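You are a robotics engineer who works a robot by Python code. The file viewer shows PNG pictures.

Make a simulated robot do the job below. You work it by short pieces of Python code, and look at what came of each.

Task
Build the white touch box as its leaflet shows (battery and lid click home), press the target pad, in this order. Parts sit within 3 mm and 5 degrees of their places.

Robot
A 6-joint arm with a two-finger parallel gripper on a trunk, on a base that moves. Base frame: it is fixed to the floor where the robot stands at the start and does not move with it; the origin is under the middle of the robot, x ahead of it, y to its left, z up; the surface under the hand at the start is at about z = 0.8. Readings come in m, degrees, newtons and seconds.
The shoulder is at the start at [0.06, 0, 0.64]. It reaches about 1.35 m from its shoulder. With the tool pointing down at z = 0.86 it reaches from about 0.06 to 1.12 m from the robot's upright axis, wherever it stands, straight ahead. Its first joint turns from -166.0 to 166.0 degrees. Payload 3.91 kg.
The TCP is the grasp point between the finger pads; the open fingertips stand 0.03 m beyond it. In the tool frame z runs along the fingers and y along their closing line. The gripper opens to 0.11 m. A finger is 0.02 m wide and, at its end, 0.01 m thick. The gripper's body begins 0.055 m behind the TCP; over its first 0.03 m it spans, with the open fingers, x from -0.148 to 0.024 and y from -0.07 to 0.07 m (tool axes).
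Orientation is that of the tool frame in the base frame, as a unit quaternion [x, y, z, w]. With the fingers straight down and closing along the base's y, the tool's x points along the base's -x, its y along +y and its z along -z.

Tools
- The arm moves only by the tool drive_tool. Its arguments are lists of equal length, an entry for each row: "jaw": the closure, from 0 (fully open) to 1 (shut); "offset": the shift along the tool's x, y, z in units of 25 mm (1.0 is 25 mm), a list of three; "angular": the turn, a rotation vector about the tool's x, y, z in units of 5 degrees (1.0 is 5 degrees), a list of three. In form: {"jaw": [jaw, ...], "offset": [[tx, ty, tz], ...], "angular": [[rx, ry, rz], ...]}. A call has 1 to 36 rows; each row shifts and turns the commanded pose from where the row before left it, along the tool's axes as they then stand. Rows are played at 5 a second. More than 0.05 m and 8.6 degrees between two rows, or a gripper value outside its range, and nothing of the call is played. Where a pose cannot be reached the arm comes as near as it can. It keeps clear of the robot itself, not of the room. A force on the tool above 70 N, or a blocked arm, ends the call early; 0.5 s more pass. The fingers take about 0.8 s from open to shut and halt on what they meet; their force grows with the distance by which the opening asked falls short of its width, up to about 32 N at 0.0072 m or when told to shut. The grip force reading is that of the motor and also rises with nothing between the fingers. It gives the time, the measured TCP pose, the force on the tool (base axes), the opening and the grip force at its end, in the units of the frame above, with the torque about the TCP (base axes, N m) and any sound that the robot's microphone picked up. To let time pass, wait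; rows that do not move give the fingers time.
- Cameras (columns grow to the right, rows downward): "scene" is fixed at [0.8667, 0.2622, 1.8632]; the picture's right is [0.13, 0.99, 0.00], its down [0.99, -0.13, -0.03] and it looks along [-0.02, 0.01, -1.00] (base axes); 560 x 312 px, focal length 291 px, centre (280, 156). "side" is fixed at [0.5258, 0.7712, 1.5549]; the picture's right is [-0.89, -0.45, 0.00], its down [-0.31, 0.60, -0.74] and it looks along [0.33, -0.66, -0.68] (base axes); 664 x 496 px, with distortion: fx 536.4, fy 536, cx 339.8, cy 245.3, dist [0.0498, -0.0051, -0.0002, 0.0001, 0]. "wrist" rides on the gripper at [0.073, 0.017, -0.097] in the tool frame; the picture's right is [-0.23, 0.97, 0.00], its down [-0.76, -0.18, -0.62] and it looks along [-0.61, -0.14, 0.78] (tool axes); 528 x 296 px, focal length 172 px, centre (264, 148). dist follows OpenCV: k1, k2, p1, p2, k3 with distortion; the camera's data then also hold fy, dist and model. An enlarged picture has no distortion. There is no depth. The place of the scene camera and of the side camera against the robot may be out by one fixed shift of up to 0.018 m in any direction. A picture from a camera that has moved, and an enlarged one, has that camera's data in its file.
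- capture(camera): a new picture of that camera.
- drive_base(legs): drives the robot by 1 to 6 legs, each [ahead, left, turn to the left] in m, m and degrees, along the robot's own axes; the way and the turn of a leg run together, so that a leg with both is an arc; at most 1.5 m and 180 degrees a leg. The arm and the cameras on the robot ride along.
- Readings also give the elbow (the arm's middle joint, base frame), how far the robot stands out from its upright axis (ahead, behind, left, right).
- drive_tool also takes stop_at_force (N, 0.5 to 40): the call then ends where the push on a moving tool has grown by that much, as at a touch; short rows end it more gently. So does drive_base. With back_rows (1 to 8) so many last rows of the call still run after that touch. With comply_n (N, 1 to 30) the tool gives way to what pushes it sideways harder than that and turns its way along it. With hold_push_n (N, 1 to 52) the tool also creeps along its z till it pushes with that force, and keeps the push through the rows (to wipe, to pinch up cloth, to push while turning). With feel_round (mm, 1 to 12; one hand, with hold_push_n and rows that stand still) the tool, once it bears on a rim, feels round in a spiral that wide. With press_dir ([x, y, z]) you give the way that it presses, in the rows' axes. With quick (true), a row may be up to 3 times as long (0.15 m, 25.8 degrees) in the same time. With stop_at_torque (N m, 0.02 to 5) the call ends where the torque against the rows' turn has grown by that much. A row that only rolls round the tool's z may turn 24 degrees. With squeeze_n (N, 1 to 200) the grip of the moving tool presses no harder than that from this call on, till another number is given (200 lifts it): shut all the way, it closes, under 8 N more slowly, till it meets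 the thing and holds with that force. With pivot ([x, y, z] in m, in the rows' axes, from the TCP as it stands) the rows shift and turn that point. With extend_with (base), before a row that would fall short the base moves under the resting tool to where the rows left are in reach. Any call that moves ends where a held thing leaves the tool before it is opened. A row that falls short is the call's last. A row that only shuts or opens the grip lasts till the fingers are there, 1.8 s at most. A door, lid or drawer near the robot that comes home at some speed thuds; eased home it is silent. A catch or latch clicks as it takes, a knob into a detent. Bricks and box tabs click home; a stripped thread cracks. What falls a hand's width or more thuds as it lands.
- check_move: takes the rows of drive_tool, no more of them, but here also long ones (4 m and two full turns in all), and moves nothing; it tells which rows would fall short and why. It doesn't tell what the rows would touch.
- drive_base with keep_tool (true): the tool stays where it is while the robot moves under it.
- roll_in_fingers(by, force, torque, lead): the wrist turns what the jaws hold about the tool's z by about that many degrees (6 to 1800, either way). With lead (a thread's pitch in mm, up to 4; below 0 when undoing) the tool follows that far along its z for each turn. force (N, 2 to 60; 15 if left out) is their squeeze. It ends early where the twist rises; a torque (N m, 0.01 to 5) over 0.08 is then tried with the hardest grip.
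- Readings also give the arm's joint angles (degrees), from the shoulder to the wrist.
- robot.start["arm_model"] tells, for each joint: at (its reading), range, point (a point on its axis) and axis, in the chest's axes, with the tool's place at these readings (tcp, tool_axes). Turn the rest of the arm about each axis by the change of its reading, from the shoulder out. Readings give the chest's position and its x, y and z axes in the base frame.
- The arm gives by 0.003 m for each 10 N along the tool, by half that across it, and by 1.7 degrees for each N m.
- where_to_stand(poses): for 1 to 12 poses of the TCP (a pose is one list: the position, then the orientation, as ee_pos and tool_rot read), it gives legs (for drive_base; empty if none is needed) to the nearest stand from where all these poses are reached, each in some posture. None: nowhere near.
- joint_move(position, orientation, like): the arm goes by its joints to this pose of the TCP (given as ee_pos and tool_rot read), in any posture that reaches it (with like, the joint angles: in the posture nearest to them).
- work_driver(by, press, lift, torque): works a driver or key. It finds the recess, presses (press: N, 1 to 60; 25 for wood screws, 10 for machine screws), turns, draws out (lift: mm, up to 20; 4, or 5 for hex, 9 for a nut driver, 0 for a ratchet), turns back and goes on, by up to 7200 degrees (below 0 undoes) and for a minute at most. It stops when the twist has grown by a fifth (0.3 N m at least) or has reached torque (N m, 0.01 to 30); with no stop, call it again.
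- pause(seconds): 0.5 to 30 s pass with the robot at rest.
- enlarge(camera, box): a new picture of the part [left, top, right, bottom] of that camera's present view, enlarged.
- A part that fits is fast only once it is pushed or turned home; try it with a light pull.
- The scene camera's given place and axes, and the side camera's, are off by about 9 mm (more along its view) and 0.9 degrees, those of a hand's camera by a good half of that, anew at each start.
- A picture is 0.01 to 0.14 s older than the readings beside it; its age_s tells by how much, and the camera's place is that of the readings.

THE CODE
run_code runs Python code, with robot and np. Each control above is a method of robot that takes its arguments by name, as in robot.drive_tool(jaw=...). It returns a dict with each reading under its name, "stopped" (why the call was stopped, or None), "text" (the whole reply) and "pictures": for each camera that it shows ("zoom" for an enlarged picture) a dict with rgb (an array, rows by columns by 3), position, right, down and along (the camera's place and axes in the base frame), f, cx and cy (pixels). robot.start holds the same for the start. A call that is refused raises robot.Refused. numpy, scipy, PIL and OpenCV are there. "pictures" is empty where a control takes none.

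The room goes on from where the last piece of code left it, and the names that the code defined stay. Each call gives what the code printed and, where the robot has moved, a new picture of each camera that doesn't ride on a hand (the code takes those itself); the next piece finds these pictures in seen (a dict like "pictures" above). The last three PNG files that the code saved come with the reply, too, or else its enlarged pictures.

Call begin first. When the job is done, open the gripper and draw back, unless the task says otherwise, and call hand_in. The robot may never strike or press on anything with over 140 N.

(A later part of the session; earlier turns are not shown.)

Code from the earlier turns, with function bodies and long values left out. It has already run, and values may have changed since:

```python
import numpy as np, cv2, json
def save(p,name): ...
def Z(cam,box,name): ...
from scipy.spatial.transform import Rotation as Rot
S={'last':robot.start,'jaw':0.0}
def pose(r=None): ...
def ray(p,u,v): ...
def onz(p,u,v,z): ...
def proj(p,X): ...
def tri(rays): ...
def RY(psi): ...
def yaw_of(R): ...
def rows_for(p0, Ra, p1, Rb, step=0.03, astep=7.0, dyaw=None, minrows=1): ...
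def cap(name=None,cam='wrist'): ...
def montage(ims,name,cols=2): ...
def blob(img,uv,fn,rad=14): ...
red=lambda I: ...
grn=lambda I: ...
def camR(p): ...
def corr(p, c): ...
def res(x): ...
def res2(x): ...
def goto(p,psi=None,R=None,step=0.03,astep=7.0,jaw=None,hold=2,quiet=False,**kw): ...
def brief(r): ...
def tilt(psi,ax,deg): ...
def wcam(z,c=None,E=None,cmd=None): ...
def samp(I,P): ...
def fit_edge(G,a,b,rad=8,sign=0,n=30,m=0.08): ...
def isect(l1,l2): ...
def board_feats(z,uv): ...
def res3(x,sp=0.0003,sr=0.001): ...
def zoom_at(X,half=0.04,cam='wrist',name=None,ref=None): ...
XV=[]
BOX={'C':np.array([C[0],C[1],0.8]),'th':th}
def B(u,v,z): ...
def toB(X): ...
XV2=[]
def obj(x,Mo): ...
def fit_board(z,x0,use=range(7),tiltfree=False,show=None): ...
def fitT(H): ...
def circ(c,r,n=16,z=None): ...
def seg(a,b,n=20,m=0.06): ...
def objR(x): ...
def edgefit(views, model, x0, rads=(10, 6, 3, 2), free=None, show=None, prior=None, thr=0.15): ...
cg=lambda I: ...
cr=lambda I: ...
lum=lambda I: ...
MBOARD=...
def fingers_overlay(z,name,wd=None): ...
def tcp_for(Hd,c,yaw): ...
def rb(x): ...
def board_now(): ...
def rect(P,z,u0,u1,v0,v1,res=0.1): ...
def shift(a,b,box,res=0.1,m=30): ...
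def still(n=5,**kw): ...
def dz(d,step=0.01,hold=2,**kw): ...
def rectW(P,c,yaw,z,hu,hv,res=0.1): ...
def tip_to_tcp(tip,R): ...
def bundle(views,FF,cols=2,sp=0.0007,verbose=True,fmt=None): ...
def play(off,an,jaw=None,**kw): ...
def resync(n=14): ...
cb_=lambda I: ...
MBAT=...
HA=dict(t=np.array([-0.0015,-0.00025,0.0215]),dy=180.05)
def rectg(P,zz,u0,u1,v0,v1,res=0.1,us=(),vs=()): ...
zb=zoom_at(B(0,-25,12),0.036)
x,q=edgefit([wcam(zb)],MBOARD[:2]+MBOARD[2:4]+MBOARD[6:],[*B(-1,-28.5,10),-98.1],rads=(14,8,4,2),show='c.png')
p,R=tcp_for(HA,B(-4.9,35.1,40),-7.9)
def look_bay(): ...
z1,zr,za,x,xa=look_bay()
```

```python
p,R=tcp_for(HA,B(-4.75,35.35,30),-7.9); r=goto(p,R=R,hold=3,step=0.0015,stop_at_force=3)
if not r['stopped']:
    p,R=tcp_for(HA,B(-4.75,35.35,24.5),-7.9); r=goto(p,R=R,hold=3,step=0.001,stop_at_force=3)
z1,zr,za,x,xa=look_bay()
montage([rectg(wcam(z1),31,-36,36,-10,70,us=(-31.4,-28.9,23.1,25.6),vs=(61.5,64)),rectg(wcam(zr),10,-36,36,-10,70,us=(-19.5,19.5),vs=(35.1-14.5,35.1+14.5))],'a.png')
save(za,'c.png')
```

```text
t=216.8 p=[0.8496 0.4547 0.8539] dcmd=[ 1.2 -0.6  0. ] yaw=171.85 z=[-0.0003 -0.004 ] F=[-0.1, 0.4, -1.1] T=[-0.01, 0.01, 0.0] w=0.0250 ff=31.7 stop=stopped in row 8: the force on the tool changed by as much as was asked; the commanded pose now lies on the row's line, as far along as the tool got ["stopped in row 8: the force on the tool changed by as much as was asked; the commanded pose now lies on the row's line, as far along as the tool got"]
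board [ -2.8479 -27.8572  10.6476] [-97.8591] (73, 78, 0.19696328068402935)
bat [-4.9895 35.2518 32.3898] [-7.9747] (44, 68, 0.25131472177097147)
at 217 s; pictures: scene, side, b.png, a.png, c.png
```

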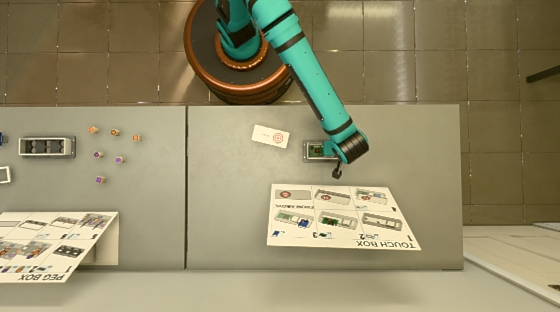

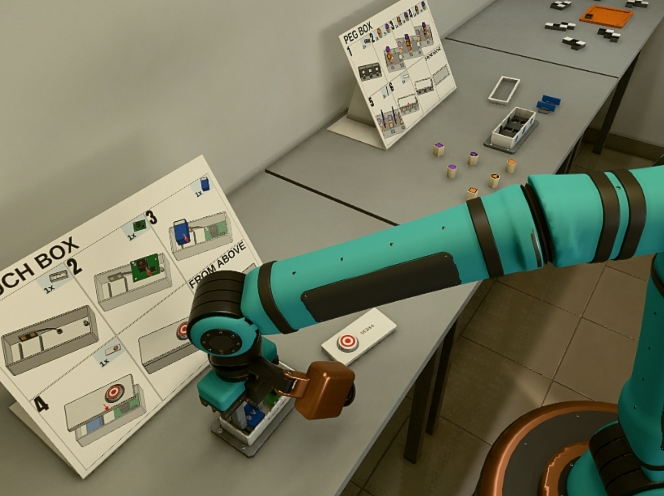

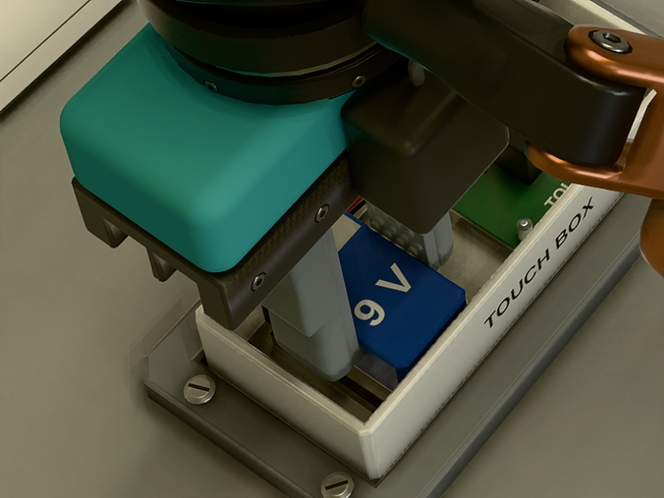

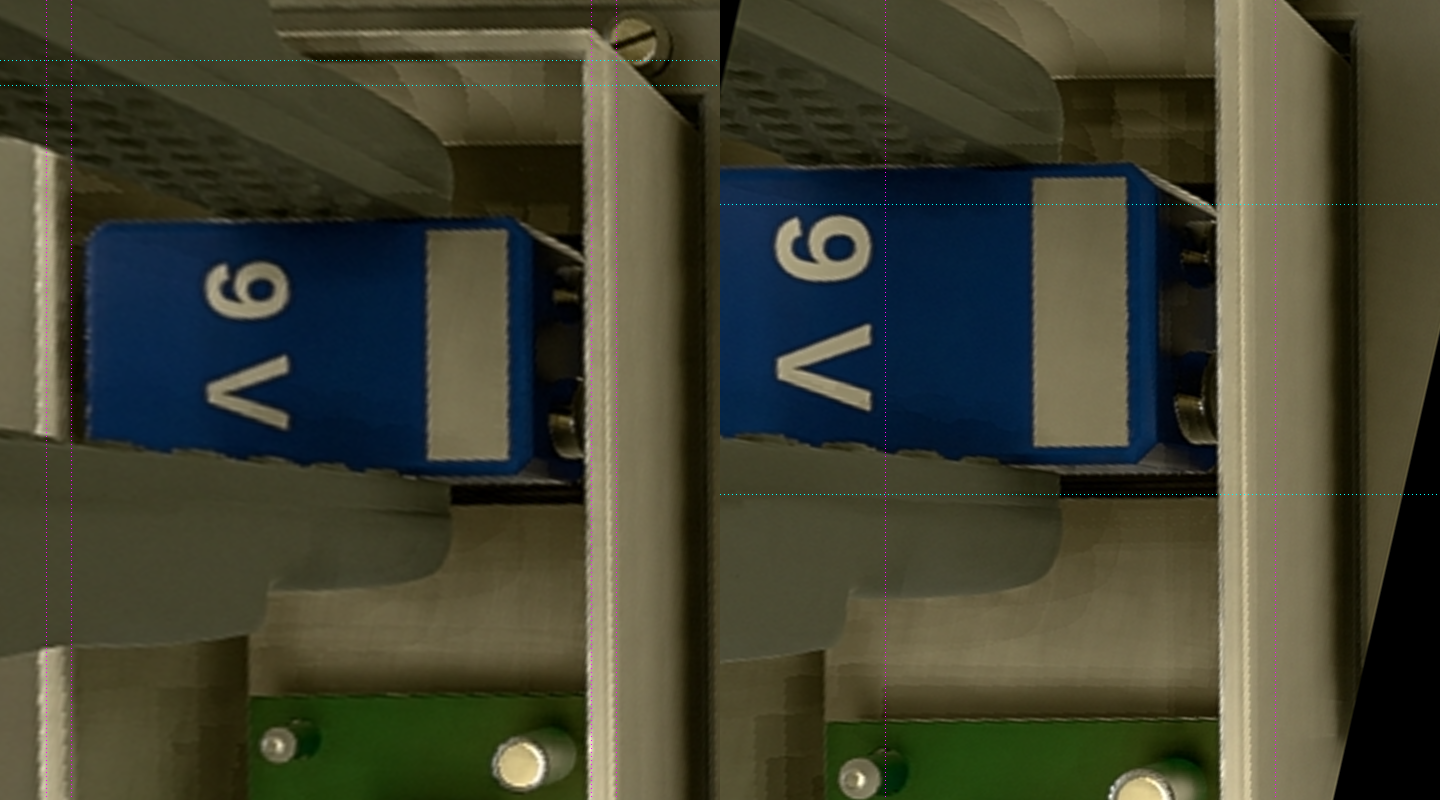

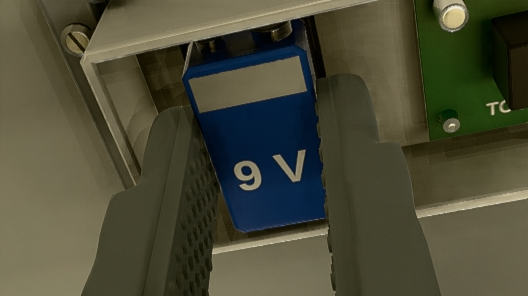

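```python
def feel(n=3):
    Fs=[];Ts=[];Ps=[]
    for i in range(n):
        r=robot.pause(seconds=0.5); Fs.append(r['mean force']); Ts.append(r['torque']); Ps.append(r['ee_pos'])
        if 'sound' in r['text']: print(r['text'])
    Rb=Rot.from_euler('z',BOX['th'],degrees=True).inv()
    print('cmd',np.round(toB(S['cmd'][0]),1),'meas',np.round(toB(np.mean(Ps,0)),1),'F',np.round(Rb.apply(np.mean(Fs,0)),1),'T',np.round(Rb.apply(np.mean(Ts,0)),3))
    return Rb.apply(np.mean(Fs,0))
feel()
for i in range(6):
    r=dz(-0.0006,hold=2); f=feel()
    if np.linalg.norm(f)>4: break
```

```text
cmd [-3.3 35.  53.9] meas [-2.  34.7 54. ] F [ 0.2  0.2 -0.9] T [ 0.005 -0.013  0.007]
t=219.0 p=[0.8501 0.455  0.8538] dcmd=[ 1.7 -0.3  0.5] yaw=171.74 z=[-0.0004 -0.006 ] F=[-1.7, -1.6, 0.3] T=[-0.08, 0.04, -0.01] w=0.0250 ff=31.6 stop=None ['mean force: [-1.54, -1.48, 0.43]']
cmd [-3.3 35.  53.3] meas [-1.6 34.8 52.5] F [-1.3 -2.   0.8] T [-0.069  0.037 -0.017]
t=221.2 p=[0.8504 0.4544 0.8519] dcmd=[ 2.  -0.9 -0.8] yaw=171.85 z=[-0.0001 -0.002 ] F=[-1.1, -0.7, 1.6] T=[0.01, 0.05, -0.08] w=0.0250 ff=32.1 stop=None ['mean force: [-1.28, -0.43, 1.65]']
cmd [-3.3 35.  52.7] meas [-1.3 34.8 51.7] F [-0.7  0.1  1.5] T [-0.012  0.039 -0.02 ]
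t=223.4 p=[0.85   0.4554 0.851 ] dcmd=[ 1.6  0.1 -1.1] yaw=171.85 z=[-0.0001 -0.002 ] F=[-0.4, 0.4, 3.4] T=[-0.01, -0.01, -0.02] w=0.0250 ff=32.3 stop=None ['mean force: [0.71, -0.02, 2.86]']
cmd [-3.3 35.  52.1] meas [-0.9 35.7 50.9] F [0.6 0.  2.7] T [ 0.002 -0.04   0.01 ]
t=225.6 p=[0.8513 0.4556 0.8509] dcmd=[ 2.9  0.3 -0.6] yaw=171.85 z=[-0.0001 -0.002 ] F=[1.8, 0.0, 2.0] T=[0.01, -0.05, 0.05] w=0.0250 ff=32.0 stop=None ['mean force: [0.34, 0.04, 1.25]']
cmd [-3.3 35.  51.5] meas [-0.5 35.8 50.9] F [ 0.7 -0.1  1.5] T [ 0.    -0.003  0.02 ]
t=227.8 p=[0.8494 0.4541 0.8498] dcmd=[ 1.  -1.2 -1.1] yaw=171.85 z=[-0.0001 -0.002 ] F=[1.8, -0.9, 1.5] T=[-0.01, -0.05, 0.0] w=0.0250 ff=31.9 stop=None ['mean force: [0.48, -0.06, 1.69]']
cmd [-3.3 35.  50.9] meas [-2.1 34.  49.7] F [ 0.8 -0.1  1.9] T [-0.003 -0.024  0.003]
t=230.0 p=[0.8499 0.4547 0.8502] dcmd=[ 1.5 -0.6 -0.1] yaw=171.85 z=[-0.0001 -0.002 ] F=[1.2, 0.9, 2.2] T=[-0.02, -0.07, 0.01] w=0.0250 ff=32.0 stop=None ['mean force: [1.08, -0.02, 1.56]']
cmd [-3.3 35.  50.3] meas [-1.7 34.7 50.2] F [0.6 0.1 1.6] T [ 0.003 -0.02   0.013]
at 232 s; pictures: scene, side
```

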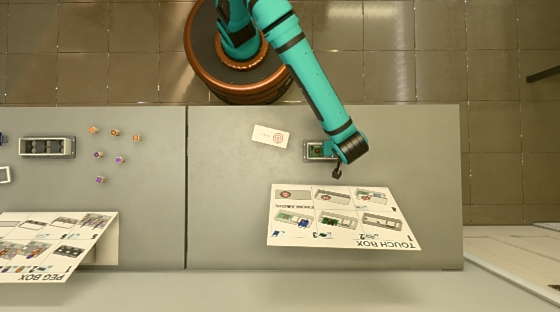

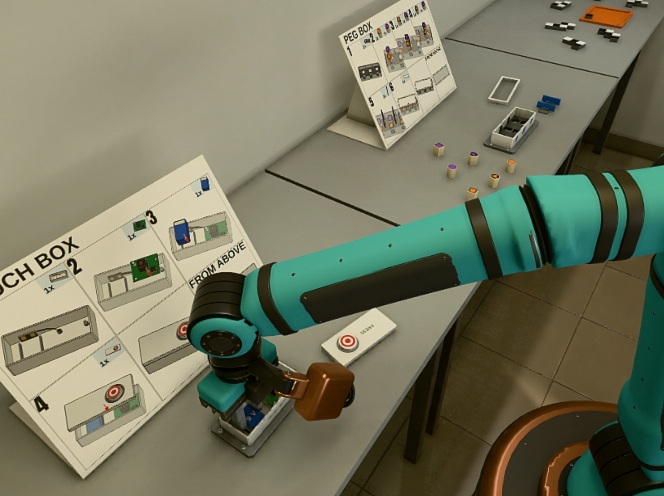

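```python
z1,zr,za,x,xa=look_bay()
xt,q=edgefit([wcam(za)],MBAT,[*xa,0,0],rads=(16,10,5,2),free=[0,1,2,3,5],show='c.png'); print(toB(xt[:3]),xt[3:],q)
montage([rectg(wcam(z1),31,-36,36,-10,70,us=(-31.4,-28.9,23.1,25.6),vs=(61.5,64)),rectg(wcam(zr),10,-36,36,-10,70,us=(-19.5,19.5),vs=(35.1-14.5,35.1+14.5))],'a.png')
```

```text
board [ -2.8011 -28.002    9.9506] [-97.7588] (71, 80, 0.18864823854693596)
bat [-5.0193 35.254  28.7898] [-8.1152] (52, 76, 0.2595879153792279)
[-4.5542 35.1021 29.4688] [-7.879   0.      0.6143] (76, 76, 0.2911859862241235)
at 232 s; pictures: b.png, c.png, a.png
```

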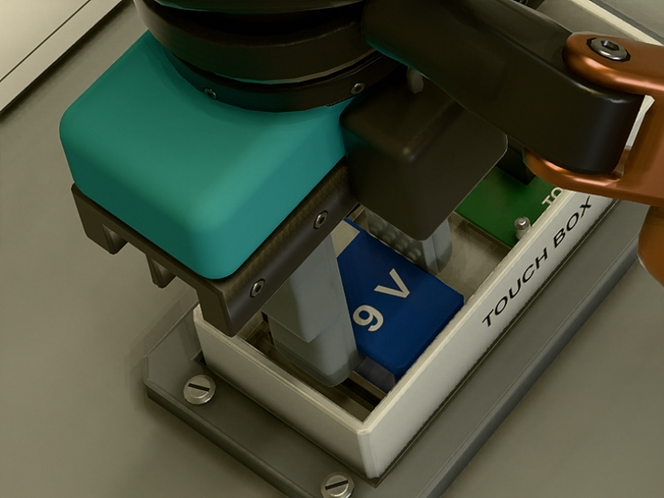

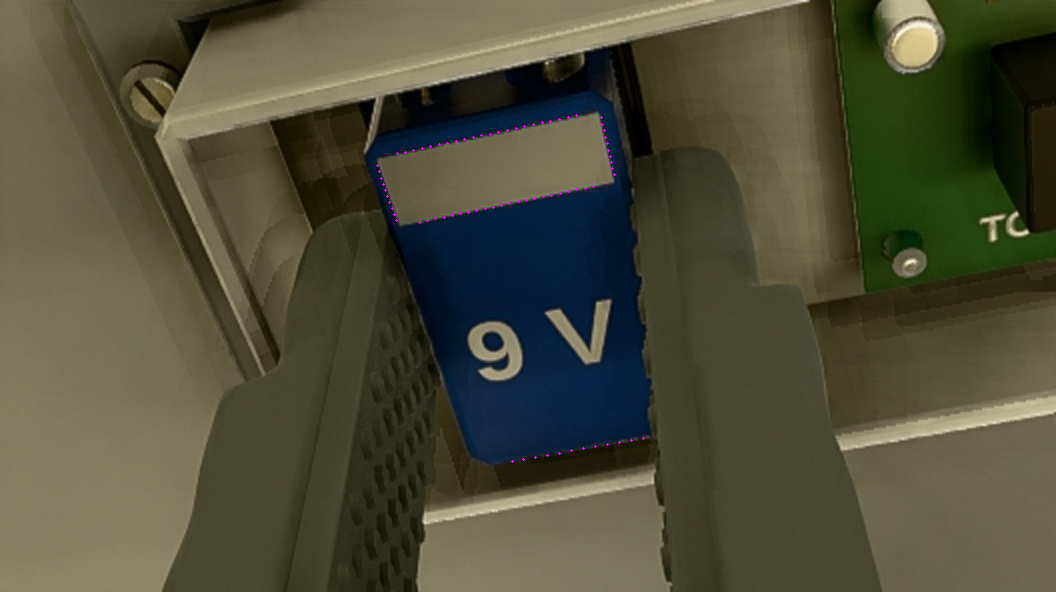

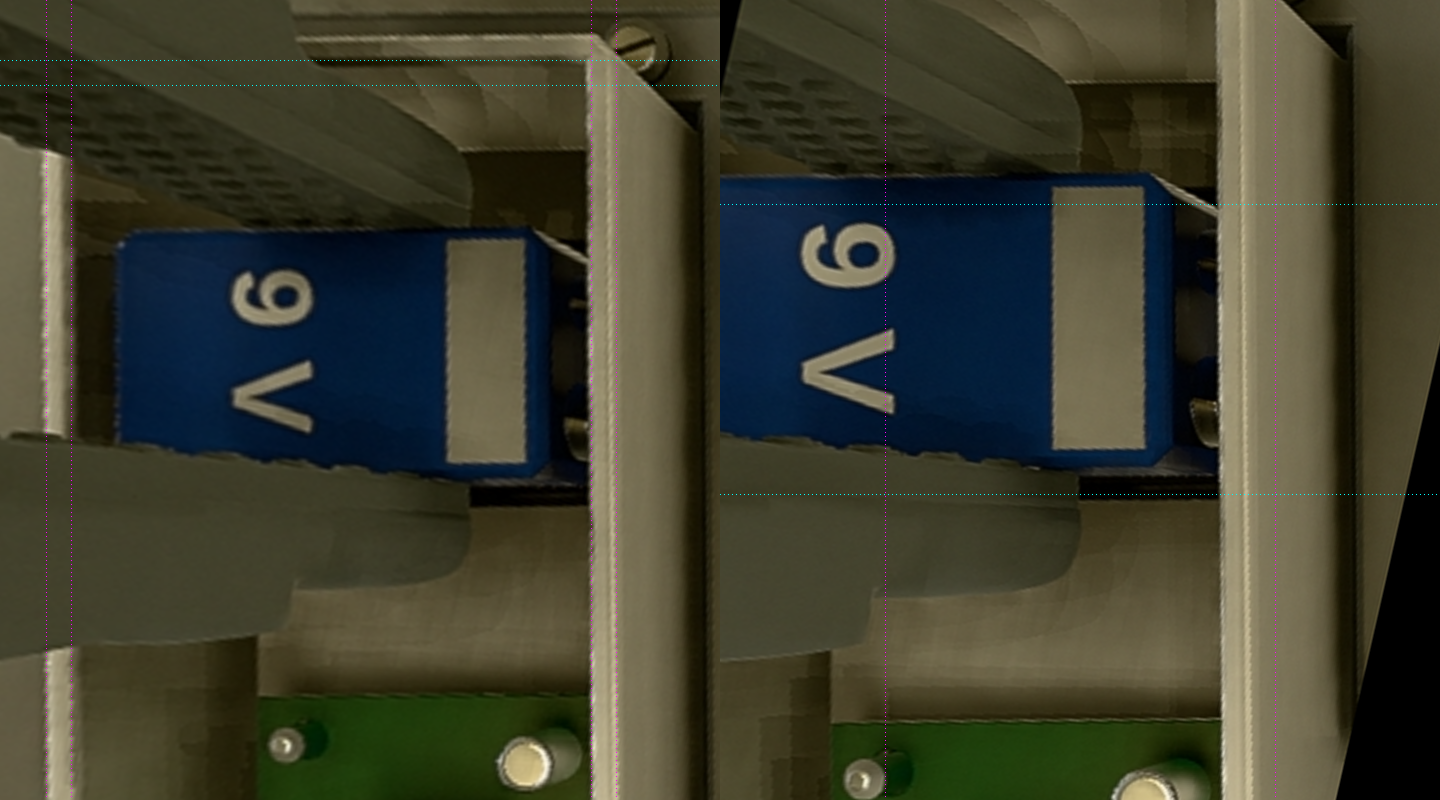

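```python
for i in range(12):
    r=dz(-0.001,hold=2); f=feel(2)
    if np.linalg.norm(f)>7 or 'click' in r['text']: break
z1,zr,za,x,xa=look_bay()
xt,q=edgefit([wcam(za)],MBAT,[*xa,0,0],rads=(16,10,5,2),free=[0,1,2,3,5],show='c.png'); print(toB(xt[:3]),xt[3:],q)
```

```text
t=232.2 p=[0.8498 0.4546 0.8497] dcmd=[ 1.4 -0.7  0.4] yaw=171.85 z=[-0.0001 -0.002 ] F=[1.3, 0.6, 3.1] T=[-0.02, 0.0, 0.0] w=0.0250 ff=31.8 stop=None ['mean force: [1.09, 0.19, 2.59]']
cmd [-3.3 35.  49.3] meas [-1.7 34.5 49.3] F [1.1 0.1 2.6] T [-0.016 -0.028  0.02 ]
t=233.9 p=[0.8498 0.4545 0.8491] dcmd=[ 1.4 -0.8  0.8] yaw=171.85 z=[-0.0001 -0.002 ] F=[1.7, -0.5, 3.2] T=[-0.01, -0.05, -0.01] w=0.0250 ff=32.0 stop=None ['mean force: [1.28, 0.16, 3.35]']
cmd [-3.3 35.  48.3] meas [-1.8 34.5 49. ] F [1.1 0.2 3.4] T [-0.011 -0.032  0.005]
t=235.6 p=[0.8503 0.4544 0.8473] dcmd=[ 1.9 -0.9  0. ] yaw=171.85 z=[ 0.0038 -0.0023] F=[0.8, 0.0, 4.9] T=[0.01, -0.08, 0.01] w=0.0250 ff=32.1 stop=None ['mean force: [1.47, 0.13, 4.95]']
cmd [-3.3 35.  47.3] meas [-1.2 34.5 47.3] F [1.  0.3 5.1] T [-0.001 -0.025  0.01 ]
t=237.3 p=[0.8502 0.4543 0.8469] dcmd=[ 1.8 -1.   0.6] yaw=171.85 z=[ 0.0038 -0.0023] F=[0.8, 0.2, 5.7] T=[0.01, -0.03, 0.03] w=0.0250 ff=32.4 stop=None ['mean force: [0.79, 0.31, 5.77]']
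cmd [-3.3 35.  46.3] meas [-1.3 34.4 46.9] F [1.2 0.3 5.8] T [-0.003 -0.046  0.05 ]
t=239.0 p=[0.8499 0.4544 0.8461] dcmd=[ 1.5 -0.9  0.8] yaw=171.85 z=[ 0.0038 -0.0023] F=[2.1, 0.3, 7.3] T=[-0.01, -0.04, -0.04] w=0.0250 ff=31.9 stop=None ['mean force: [1.4, -0.04, 7.59]']
cmd [-3.3 35.  45.3] meas [-1.6 34.4 46.1] F [1.1 0.1 7.9] T [-0.005 -0.071 -0.01 ]
board [ -2.7163 -27.85     7.412 ] [-97.6391] (71, 81, 0.1951162019805804)
bat [-5.0198 35.256  23.7898] [-8.1366] (52, 76, 0.2656125217027625)
[-4.5285 35.131  24.5039] [-7.9769  0.      0.5553] (75, 76, 0.2955229517540583)
at 240 s; pictures: scene, side, b.png, c.png
```

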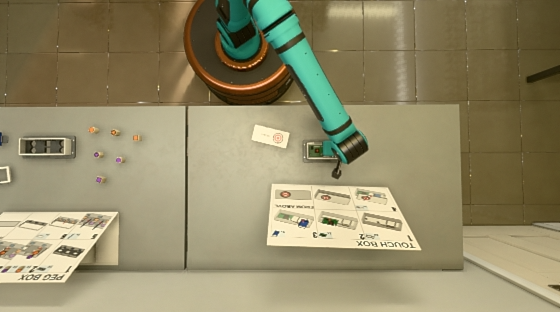

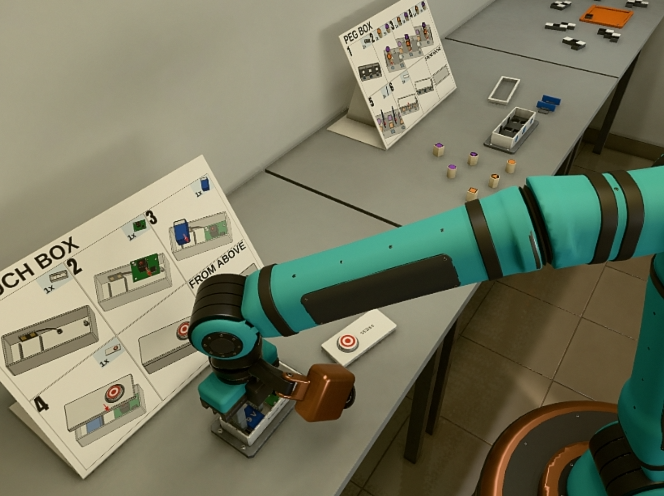

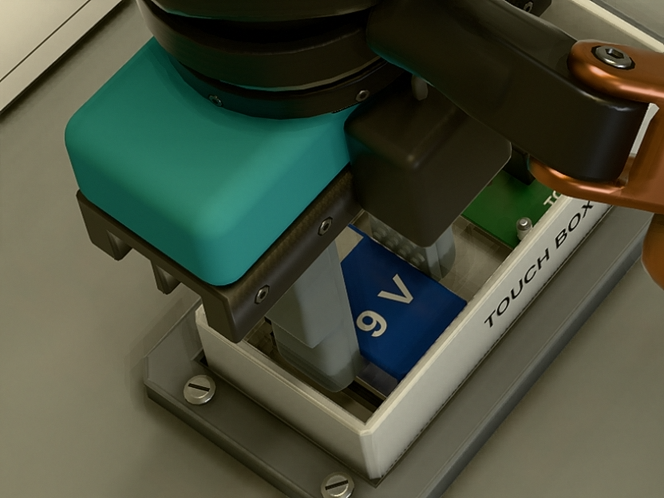

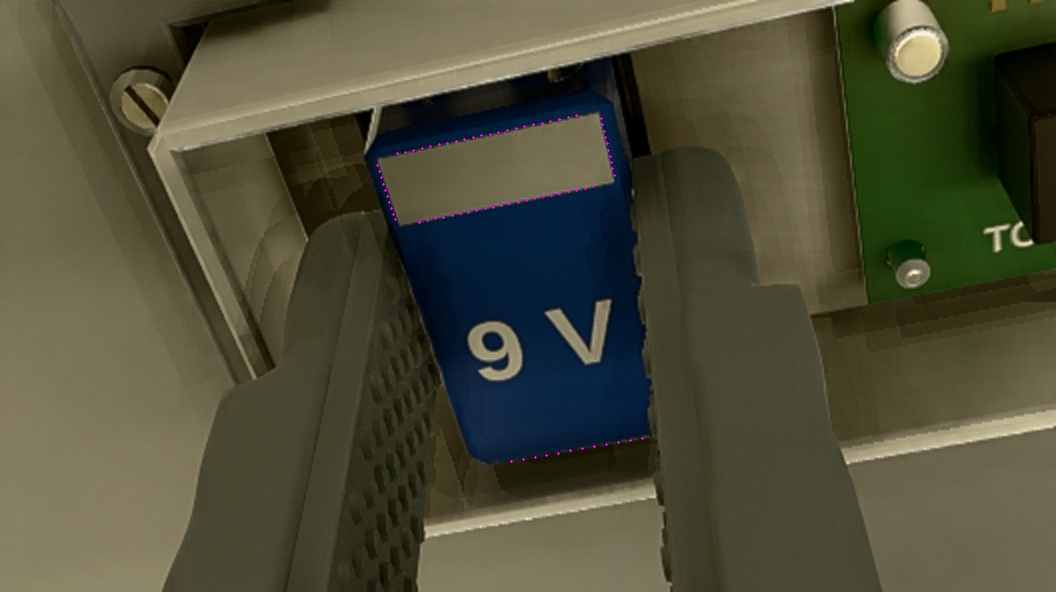

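```python
for i in range(14):
    r=dz(-0.001,hold=2); f=feel(1)
    if np.linalg.norm(f)>24 or 'click' in r['text']: break
z1,zr,za,x,xa=look_bay()
xt,q=edgefit([wcam(za)],MBAT,[*xa,0,0],rads=(16,10,5,2),free=[0,1,2,3,5],show='c.png'); print(toB(xt[:3]),xt[3:],q)
```

```text
t=240.7 p=[0.8498 0.4544 0.846 ] dcmd=[ 1.4 -0.9  1.7] yaw=171.85 z=[ 0.0057 -0.0044] F=[2.9, 1.1, 11.8] T=[-0.08, -0.12, 0.0] w=0.0250 ff=31.7 stop=None ['mean force: [1.89, 0.34, 10.52]']
cmd [-3.3 35.  44.3] meas [-1.7 34.4 45.9] F [ 1.3  0.8 11.1] T [ 0.    -0.071  0.01 ]
t=241.9 p=[0.8498 0.4545 0.8458] dcmd=[ 1.4 -0.8  2.5] yaw=171.85 z=[ 0.0057 -0.0044] F=[1.0, 1.1, 13.7] T=[-0.09, -0.09, 0.02] w=0.0250 ff=31.9 stop=None ['mean force: [1.51, 0.51, 13.43]']
cmd [-3.3 35.  43.3] meas [-1.8 34.8 43.4] F [1.2 0.7 9.3] T [ 0.092 -0.078  0.08 ]
t=243.1 p=[0.8498 0.4547 0.8433] dcmd=[ 1.4 -0.6  1. ] yaw=171.85 z=[ 0.0038 -0.0023] F=[2.2, 1.1, 6.5] T=[0.0, -0.07, -0.02] w=0.0250 ff=32.0 stop=None ['mean force: [1.83, 0.41, 6.57]']
cmd [-3.3 35.  42.3] meas [-1.8 34.7 43.3] F [2.  0.8 6.9] T [ 0.004 -0.03  -0.01 ]
t=244.3 p=[0.85   0.4552 0.8429] dcmd=[ 1.6 -0.1  1.6] yaw=171.85 z=[ 0.0019 -0.0021] F=[1.3, 1.2, 8.1] T=[0.04, -0.02, 0.03] w=0.0250 ff=31.5 stop=None ['mean force: [2.15, 0.36, 7.33]']
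cmd [-3.3 35.  41.3] meas [-1.6 35.2 42.9] F [1.9 0.4 7.8] T [ 0.009 -0.059 -0.01 ]
t=245.5 p=[0.85   0.4552 0.8429] dcmd=[ 1.6 -0.1  2.6] yaw=171.85 z=[ 0.0019 -0.0021] F=[2.4, -0.7, 10.1] T=[0.01, 0.03, -0.03] w=0.0250 ff=32.0 stop=None ['mean force: [2.3, 0.13, 8.83]']
cmd [-3.3 35.  40.3] meas [-1.6 35.2 42.9] F [2.1 0.3 9.7] T [0.03  0.004 0.01 ]
t=246.7 p=[0.8501 0.4552 0.8428] dcmd=[ 1.7 -0.1  3.5] yaw=171.85 z=[-0.0001 -0.002 ] F=[-1.2, 1.9, 12.1] T=[0.01, 0.08, -0.01] w=0.0250 ff=32.3 stop=None ['mean force: [-0.27, 0.49, 10.98]']
cmd [-3.3 35.  39.3] meas [-1.5 35.1 42.8] F [-2.   0.4 11.9] T [ 0.005  0.102 -0.06 ]
t=247.9 p=[0.8502 0.4551 0.8427] dcmd=[ 1.8 -0.2  4.4] yaw=171.74 z=[ 0. -0.] F=[-1.7, 0.2, 14.8] T=[0.0, 0.08, -0.02] w=0.0250 ff=32.2 stop=None ['mean force: [-1.91, -0.02, 14.02]']
cmd [-3.3 35.  38.3] meas [-1.3 35.2 42.7] F [-2.2  0.4 14.7] T [ 0.028  0.085 -0.06 ]
t=249.1 p=[0.8502 0.455  0.8427] dcmd=[ 1.8 -0.3  5.4] yaw=171.74 z=[ 0.002  -0.0001] F=[0.9, 0.9, 16.9] T=[0.02, 0.07, -0.04] w=0.0250 ff=31.4 stop=None ['mean force: [0.82, 0.88, 16.9]']
cmd [-3.3 35.  37.3] meas [-1.4 35.  42.7] F [ 0.8  0.9 16.8] T [ 0.001  0.061 -0.02 ]
t=250.3 p=[0.8503 0.455  0.8426] dcmd=[ 1.9 -0.3  6.3] yaw=171.85 z=[ 0. -0.] F=[-1.8, 0.6, 18.7] T=[0.01, 0.1, 0.0] w=0.0250 ff=31.9 stop=None ['mean force: [-1.23, 0.93, 18.61]']
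cmd [-3.3 35.  36.3] meas [-1.3 35.1 42.6] F [-2.2  0.2 19. ] T [0.013 0.123 0.01 ]
t=251.5 p=[0.8503 0.4549 0.8426] dcmd=[ 1.9 -0.4  7.3] yaw=171.85 z=[ 0.002  -0.0001] F=[-0.4, 1.0, 21.3] T=[-0.02, 0.07, 0.01] w=0.0250 ff=32.2 stop=None ['mean force: [-0.29, 0.88, 21.45]']
cmd [-3.3 35.  35.3] meas [-1.3 35.  42.6] F [ 0.2  1.1 21.4] T [-0.018  0.058 -0.02 ]
t=252.7 p=[0.8502 0.4549 0.8426] dcmd=[ 1.8 -0.4  8.3] yaw=171.85 z=[ 0.002  -0.0001] F=[0.0, 0.5, 21.8] T=[0.04, 0.04, -0.01] w=0.0250 ff=31.6 stop=None ['mean force: [0.73, 0.67, 21.42]']
cmd [-3.3 35.  34.3] meas [-1.4 35.  42.6] F [ 0.6  1.  21.5] T [ 0.011  0.062 -0.01 ]
t=253.9 p=[0.8503 0.4549 0.8425] dcmd=[ 1.9 -0.4  9.2] yaw=171.85 z=[ 0. -0.] F=[-1.6, 1.3, 23.8] T=[0.04, 0.12, -0.01] w=0.0250 ff=31.9 stop=None ['mean force: [-2.39, 1.32, 23.5]']
cmd [-3.3 35.  33.3] meas [-1.2 34.9 42.5] F [-2.4  0.6 23.8] T [ 0.003  0.122 -0.03 ]
t=255.1 p=[0.8503 0.4548 0.8425] dcmd=[ 1.9 -0.5 10.2] yaw=171.85 z=[ 0.002  -0.0001] F=[0.0, 1.0, 25.6] T=[0.02, 0.07, 0.02] w=0.0250 ff=31.6 stop=None ['mean force: [-0.15, 0.8, 26.26]']
cmd [-3.3 35.  32.3] meas [-1.3 34.9 42.5] F [ 0.2  0.8 26.2] T [-0.006  0.04  -0.01 ]
board [ -2.0213 -26.223   13.6781] [-97.9089] (62, 73, 0.22026911147415604)
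bat [-5.0164 35.2685 10.7898] [-8.2757] (51, 76, 0.2528543407188446)
[-4.6382 35.1342 11.361 ] [-7.9887  0.      0.6572] (76, 76, 0.3018080804037302)
at 256 s; pictures: scene, side, b.png, c.png
```

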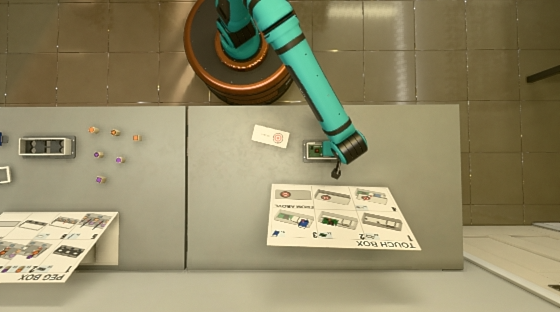

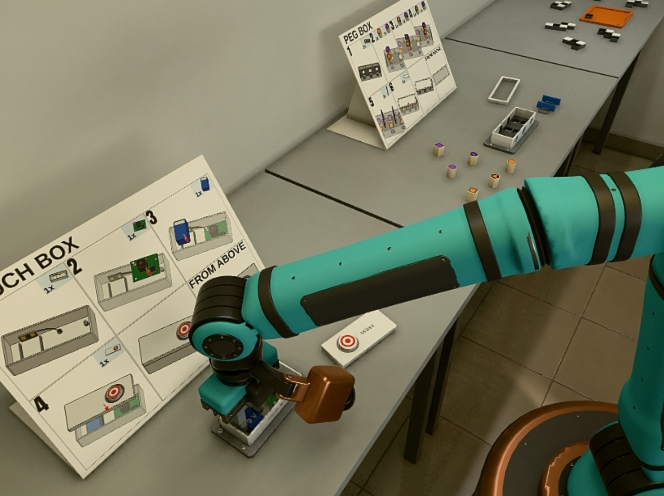

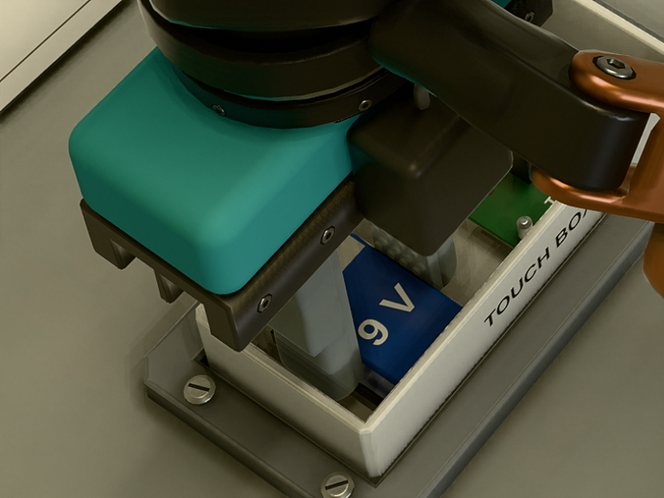

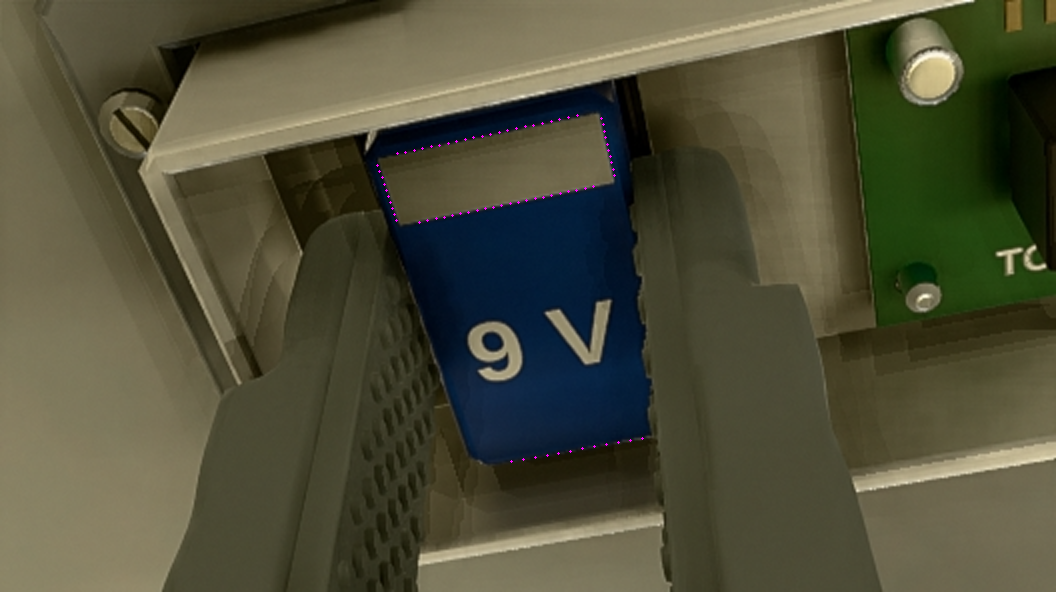

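```python
def feel(n=3):
    Fs=[];Ts=[];Ps=[]
    for i in range(n):
        r=robot.pause(seconds=0.5); Fs.append(r['mean force']); Ts.append(r['torque']); Ps.append(r['ee_pos'])
        extra=[l for l in r['text'].split('\n') if not any(l.startswith(k) for k in ('time','ee_pos','tool_rot','wrist_force','torque','gripper_width','finger_force','joint angles','elbow','robot x','stands out','chest','joints allow','mean force'))]
        if extra: print('!!',extra)
    Rb=Rot.from_euler('z',BOX['th'],degrees=True).inv()
    print('cmd',np.round(toB(S['cmd'][0]),1),'meas',np.round(toB(np.mean(Ps,0)),1),'F',np.round(Rb.apply(np.mean(Fs,0)),1),'T',np.round(Rb.apply(np.mean(Ts,0)),3))
    return Rb.apply(np.mean(Fs,0))
dz(0.009,step=0.002); f=feel(2)
zs0=zoom_at(B(0,33,22),0.04,cam='side')
for i in range(7):
    r=dz(0.0007,hold=2); f=feel(2)
    if f[2]<-3: break
zs1=zoom_at(B(0,33,22),0.04,cam='side'); montage([zs0,zs1],'a.png')
```

```text
t=257.1 p=[0.8504 0.4551 0.8426] dcmd=[ 2.  -0.2  1.3] yaw=171.98 z=[-0.0003 -0.004 ] F=[1.8, -1.9, 7.5] T=[-0.07, 0.01, 0.01] w=0.0250 ff=32.0 stop=None ['mean force: [0.17, -2.42, 7.81]']
cmd [-3.3 35.  41.3] meas [-1.4 35.3 42.7] F [ 1.9 -0.5  7.3] T [ 0.018 -0.018 -0.015]
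t=258.8 p=[0.8501 0.4552 0.8427] dcmd=[ 1.7 -0.1  0.7] yaw=171.98 z=[-0.0001 -0.002 ] F=[1.8, 0.6, 4.6] T=[0.02, -0.03, 0.01] w=0.0250 ff=32.0 stop=None ['mean force: [1.44, 0.71, 5.15]']
cmd [-3.3 35.  42. ] meas [-1.6 35.1 42.7] F [1.4 0.6 4.8] T [ 0.034 -0.025 -0.02 ]
t=260.5 p=[0.8501 0.4551 0.8427] dcmd=[ 1.7 -0.2  0. ] yaw=171.98 z=[-0.0021 -0.0019] F=[-1.1, 0.5, 4.9] T=[0.07, 0.0, -0.01] w=0.0250 ff=31.9 stop=None ['mean force: [0.09, -0.08, 4.82]']
cmd [-3.3 35.  42.7] meas [-1.5 35.1 42.7] F [-1.2  0.6  4.8] T [ 0.03  -0.001 -0.01 ]
t=262.2 p=[0.85   0.455  0.8427] dcmd=[ 1.6 -0.3 -0.7] yaw=171.98 z=[-0.0001 -0.002 ] F=[0.6, 0.1, 2.1] T=[0.07, -0.02, 0.01] w=0.0250 ff=32.0 stop=None ['mean force: [1.24, 0.53, 2.87]']
cmd [-3.3 35.  43.4] meas [-1.6 35.  42.7] F [0.8 0.3 2.2] T [0.028 0.014 0.025]
t=263.9 p=[0.8499 0.455  0.8428] dcmd=[ 1.5 -0.3 -1.3] yaw=171.98 z=[-0.0001 -0.002 ] F=[1.5, -0.1, -1.7] T=[0.03, -0.07, 0.06] w=0.0250 ff=32.6 stop=None ['mean force: [1.03, -0.23, -0.53]']
cmd [-3.3 35.  44.1] meas [-1.7 35.  42.8] F [ 1.1  0.6 -1.3] T [ 0.003 -0.055  0.03 ]
t=265.6 p=[0.8498 0.4544 0.8433] dcmd=[ 1.4 -0.9 -1.5] yaw=171.98 z=[ 0.004  -0.0003] F=[0.8, 0.2, -1.5] T=[0.02, -0.08, 0.02] w=0.0250 ff=32.0 stop=None ['mean force: [1.1, -0.06, -2.04]']
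cmd [-3.3 35.  44.8] meas [-1.7 34.4 43.3] F [ 1.2  0.1 -1.5] T [ 0.05  -0.064  0.015]
t=267.3 p=[0.8498 0.4556 0.8437] dcmd=[ 1.4  0.3 -1.8] yaw=171.98 z=[ 0.0019 -0.0021] F=[0.1, 0.1, -1.7] T=[0.07, 0.02, -0.02] w=0.0250 ff=31.8 stop=None ['mean force: [-0.49, 0.07, -1.38]']
cmd [-3.3 35.  45.5] meas [-1.9 35.6 43.7] F [ 0.1  0.1 -1.1] T [ 0.023 -0.017  0.01 ]
t=269.0 p=[0.8497 0.4553 0.844 ] dcmd=[ 1.3  0.  -2.2] yaw=171.98 z=[ 0.0019 -0.0021] F=[-0.2, -1.3, -0.5] T=[-0.01, 0.01, 0.04] w=0.0250 ff=32.0 stop=None ['mean force: [-0.3, 0.16, -1.61]']
cmd [-3.3 35.  46.2] meas [-2.  35.3 44.1] F [-0.  -1.1 -1. ] T [-0.013 -0.017  0.03 ]
at 270 s; pictures: scene, side, a.png
```

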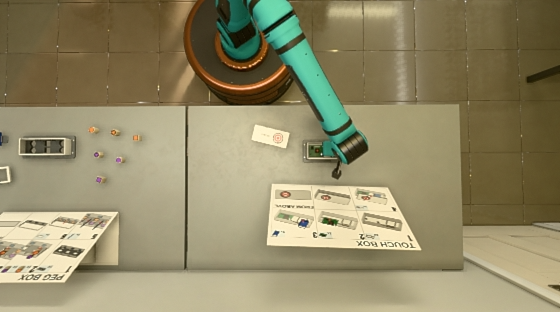

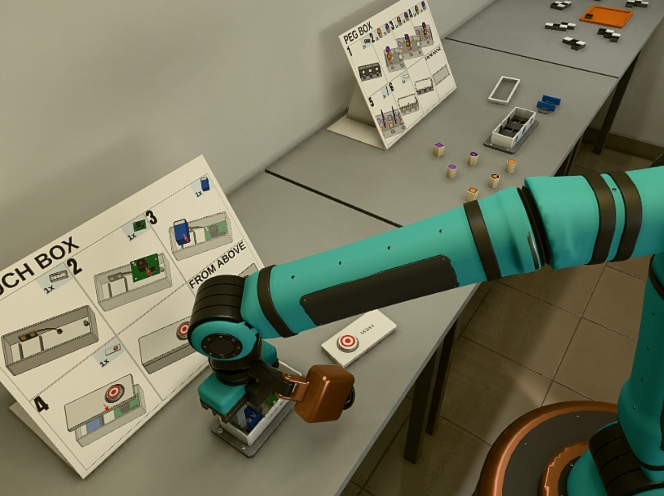

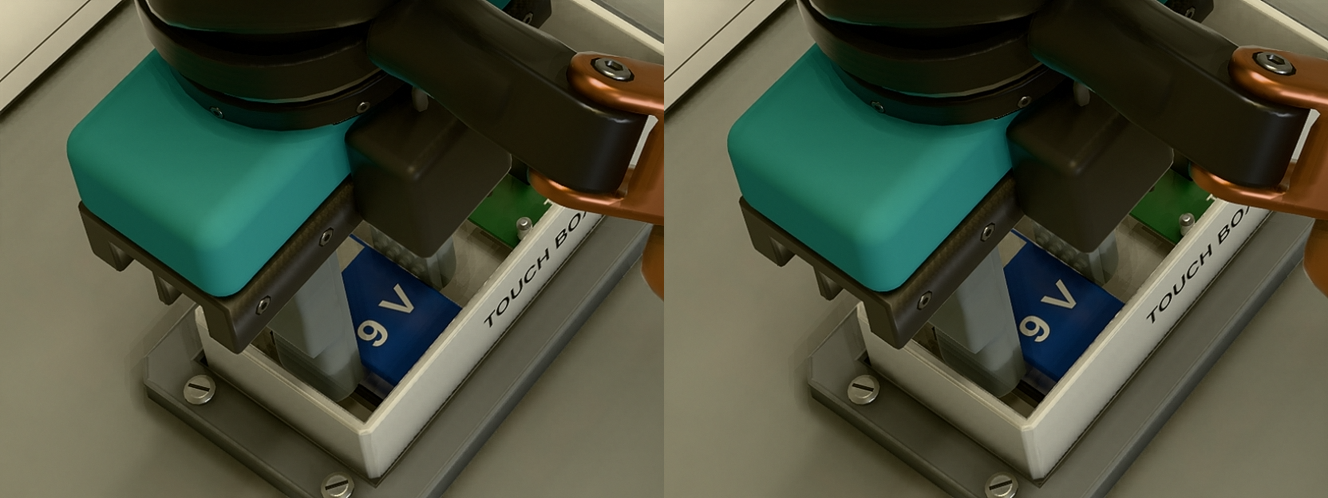

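```python
dz(-0.003,step=0.001); feel(1)
dz(-0.005,step=0.001); feel(1)
dz(0.0045,step=0.001); feel(1)
still(5,jaw=0.725)
dz(0.05,step=0.006,hold=3,stop_at_force=4)
still(4,jaw=0.0)
z=zoom_at(B(0,5,20),0.05,name='a.png')
zs=zoom_at(B(0,10,22),0.05,cam='side',name='b.png');
```

```text
t=271.3 p=[0.8491 0.4552 0.8415] dcmd=[ 0.7 -0.1 -1.7] yaw=171.98 z=[ 0.0019 -0.0021] F=[1.7, -0.2, 2.1] T=[0.02, 0.02, 0.03] w=0.0250 ff=32.1 stop=None ['mean force: [1.4, 0.34, 1.7]']
cmd [-3.3 35.  43.2] meas [-2.5 35.1 41.5] F [0.9 0.5 2.5] T [0.02  0.003 0.01 ]
t=273.5 p=[0.8491 0.4552 0.8414] dcmd=[ 0.7 -0.1  3.2] yaw=171.98 z=[ 0.004  -0.0003] F=[0.9, -0.4, 12.7] T=[0.0, 0.02, 0.05] w=0.0250 ff=32.3 stop=None ['mean force: [0.64, 0.14, 12.68]']
cmd [-3.3 35.  38.2] meas [-2.5 35.1 41.4] F [ 0.9 -0.  13.4] T [0.027 0.024 0.06 ]
t=275.6 p=[0.8508 0.4562 0.8416] dcmd=[ 2.4  0.9 -1.1] yaw=171.85 z=[-0.0001 -0.002 ] F=[-1.1, -0.4, 2.7] T=[0.02, 0.04, 0.01] w=0.0250 ff=32.1 stop=None ['mean force: [-0.52, -0.12, 3.23]']
cmd [-3.3 35.  42.7] meas [-0.9 36.3 41.6] F [-0.8  0.3  1.6] T [0.048 0.017 0.01 ]
t=277.4 p=[0.8509 0.4547 0.841 ] dcmd=[ 2.5 -0.6 -1.7] yaw=171.85 z=[-0.0001 -0.002 ] F=[0.4, 0.1, 0.8] T=[-0.03, 0.02, 0.02] w=0.0299 ff=0.1 stop=None ['mean force: [-0.1, -0.21, 0.45]']
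t=280.1 p=[0.8494 0.4544 0.8918] dcmd=[ 1.  -0.9 -0.9] yaw=171.85 z=[-0.0003 -0.004 ] F=[0.1, 0.5, -0.5] T=[0.03, 0.01, 0.02] w=0.0299 ff=0.0 stop=None ['mean force: [-0.39, 0.25, 0.13]']
t=281.6 p=[0.849  0.4545 0.8918] dcmd=[ 0.6 -0.8 -0.9] yaw=171.85 z=[-0.0024 -0.0058] F=[0.1, -0.8, 0.4] T=[-0.03, 0.02, 0.03] w=0.1097 ff=0.0 stop=None ['mean force: [-0.18, 0.02, -0.21]']
at 282 s; pictures: scene, side, a.png, b.png
```

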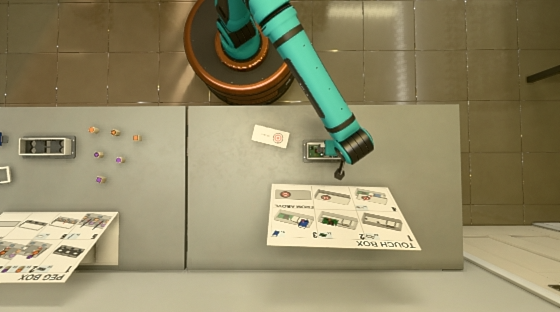

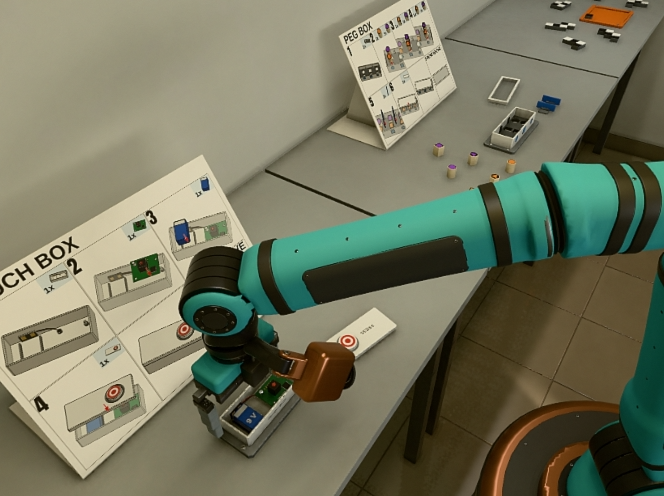

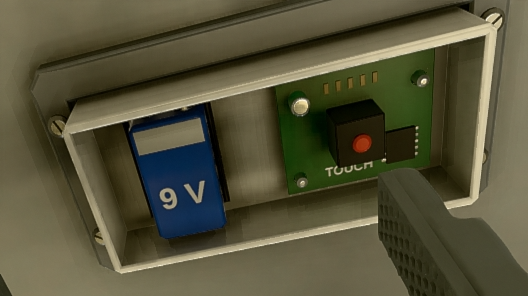

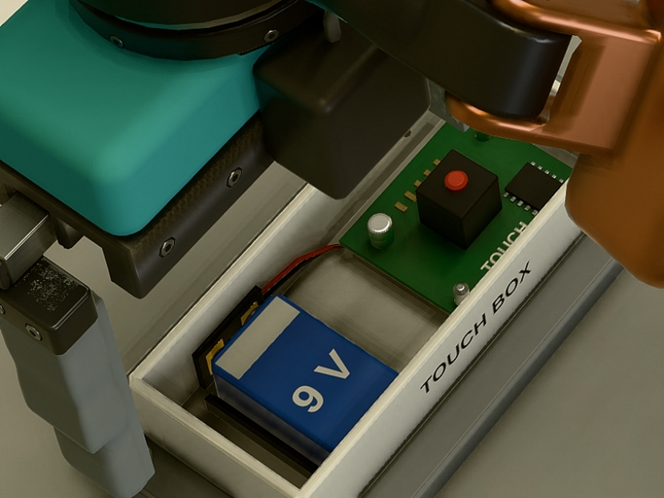

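```python
XV4=[]
for p,psi in [(B(-20,0,105),171.8),(B(0,45,115),81.8),(B(20,0,105),-8.2),(B(0,-45,115),-98.2)]:
    goto(p,psi=psi,hold=3); XV4.append(zoom_at(B(0,0,22),0.055 if psi in (171.8,-8.2) else 0.09))
    XV4[-1]['bat']=zoom_at(B(0,34,20),0.03); XV4[-1]['brd']=zoom_at(B(0,-28,12),0.036)
montage(XV4,'a.png')
for v in XV4:
    x,q=edgefit([wcam(v['brd'])],MBOARD[:4]+MBOARD[6:],[*B(-1.5,-28.2,10),-97.9],rads=(14,8,4,2)); 
    xa,q2=edgefit([wcam(v['bat'])],MBAT[:4],[*B(-3.5,35.3,20.5),-7.9],rads=(14,8,4,2),free=[0,1,3]); print(toB(x[:3]),x[3],q,toB(xa[:3]),xa[3],q2)
Xl=np.array([0.766,0.236,0.808])
LV=[]
goto([0.80,0.30,0.93],psi=-105,hold=0)
for p,R in [([0.755,0.21,0.91],RY(-112)),([0.766,0.236,0.89],RY(-22)),([0.775,0.26,0.91],RY(68)),([0.766,0.236,0.89],RY(158))]:
    goto(p,R=R,hold=3); LV.append(zoom_at(Xl,0.085 if len(LV)%2==0 else 0.055))
montage(LV,'b.png')
```

```text
t=282.6 p=[0.8281 0.4226 0.9039] dcmd=[ 1.3 -0.4 -1.1] yaw=171.85 z=[-0.0023 -0.0038] F=[0.0, -1.0, -0.4] T=[0.01, -0.03, -0.01] w=0.1097 ff=0.0 stop=None ['mean force: [-0.04, -0.74, -0.2]']
t=285.9 p=[0.8547 0.4645 0.9142] dcmd=[ 1.7 -0.1 -0.8] yaw=81.56 z=[-0.003  -0.0026] F=[-0.2, 0.3, 0.3] T=[0.02, 0.01, 0.01] w=0.1097 ff=0.1 stop=None ['mean force: [0.13, 0.54, 0.0]']
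t=289.2 p=[0.8677 0.4169 0.9029] dcmd=[ 1.3 -0.3 -2.1] yaw=-8.38 z=[-0.0003 -0.004 ] F=[0.1, 0.1, 0.2] T=[0.0, -0.01, -0.01] w=0.1097 ff=0.1 stop=None ['mean force: [0.17, -0.16, -0.03]']
t=292.5 p=[0.8425 0.374  0.9146] dcmd=[ 2.3 -1.6 -0.4] yaw=-98.19 z=[ 0.0013 -0.0015] F=[0.4, 0.2, 0.1] T=[-0.02, 0.01, -0.01] w=0.1097 ff=0.1 stop=None ['mean force: [0.08, 0.02, -0.05]']
[ -1.9484 -28.827   10.4669] -97.91727064406795 (102, 111, 0.20628988958538777) [-4.2817 34.8695 20.5   ] -8.57614203697765 (32, 42, 0.046588705110004264)
[ -1.4131 -27.192    9.4472] -97.5451724771826 (73, 87, 0.20688502806365322) [-3.6463 36.1442 20.5   ] -7.98619851514483 (32, 64, 0.8259633573746828)
[ -0.8427 -28.2179   9.2237] -97.9576869135557 (99, 106, 0.3611440286380956) [-2.7506 35.4414 20.5   ] -8.308314345238383 (32, 64, 0.8819764196970882)
[ -1.9821 -27.328    9.2756] -97.78724632630752 (100, 107, 0.2272519252194882) [-4.0236 35.8212 20.5   ] -8.279499455817795 (37, 50, 0.22230650290288145)
t=293.7 p=[0.8014 0.2994 0.9324] dcmd=[ 1.4 -0.6  2.4] yaw=-104.86 z=[0. 0.] F=[-0.1, 0.3, -0.1] T=[-0.01, 0.01, 0.04] w=0.1097 ff=0.1 stop=None []
t=296.1 p=[0.7561 0.2096 0.9096] dcmd=[ 1.1 -0.4 -0.4] yaw=-111.86 z=[ 0.0011 -0.0017] F=[-0.1, -0.6, -0.1] T=[0.01, -0.01, 0.0] w=0.1097 ff=0.1 stop=None ['mean force: [-0.1, -0.37, -0.01]']
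t=299.3 p=[0.767  0.2359 0.8912] dcmd=[ 1.  -0.1  1.2] yaw=-21.90 z=[-0.0008 -0.0039] F=[0.8, 0.3, 0.0] T=[0.01, 0.01, -0.02] w=0.1097 ff=0.2 stop=None ['mean force: [-0.1, 0.26, -0.11]']
t=302.6 p=[0.7743 0.2598 0.9093] dcmd=[-0.7 -0.2 -0.7] yaw=67.82 z=[ 0.0033 -0.005 ] F=[0.5, -0.3, 0.0] T=[0.0, 0.01, -0.04] w=0.1097 ff=0.0 stop=None ['mean force: [0.01, 0.12, -0.04]']
t=305.9 p=[0.7649 0.2358 0.8901] dcmd=[-1.1 -0.2  0.1] yaw=157.85 z=[ 0.0032 -0.0047] F=[-0.2, 0.9, -0.3] T=[0.01, -0.01, 0.0] w=0.1097 ff=0.1 stop=None ['mean force: [0.42, -0.06, -0.24]']
at 306 s; pictures: scene, side, a.png, b.png
```

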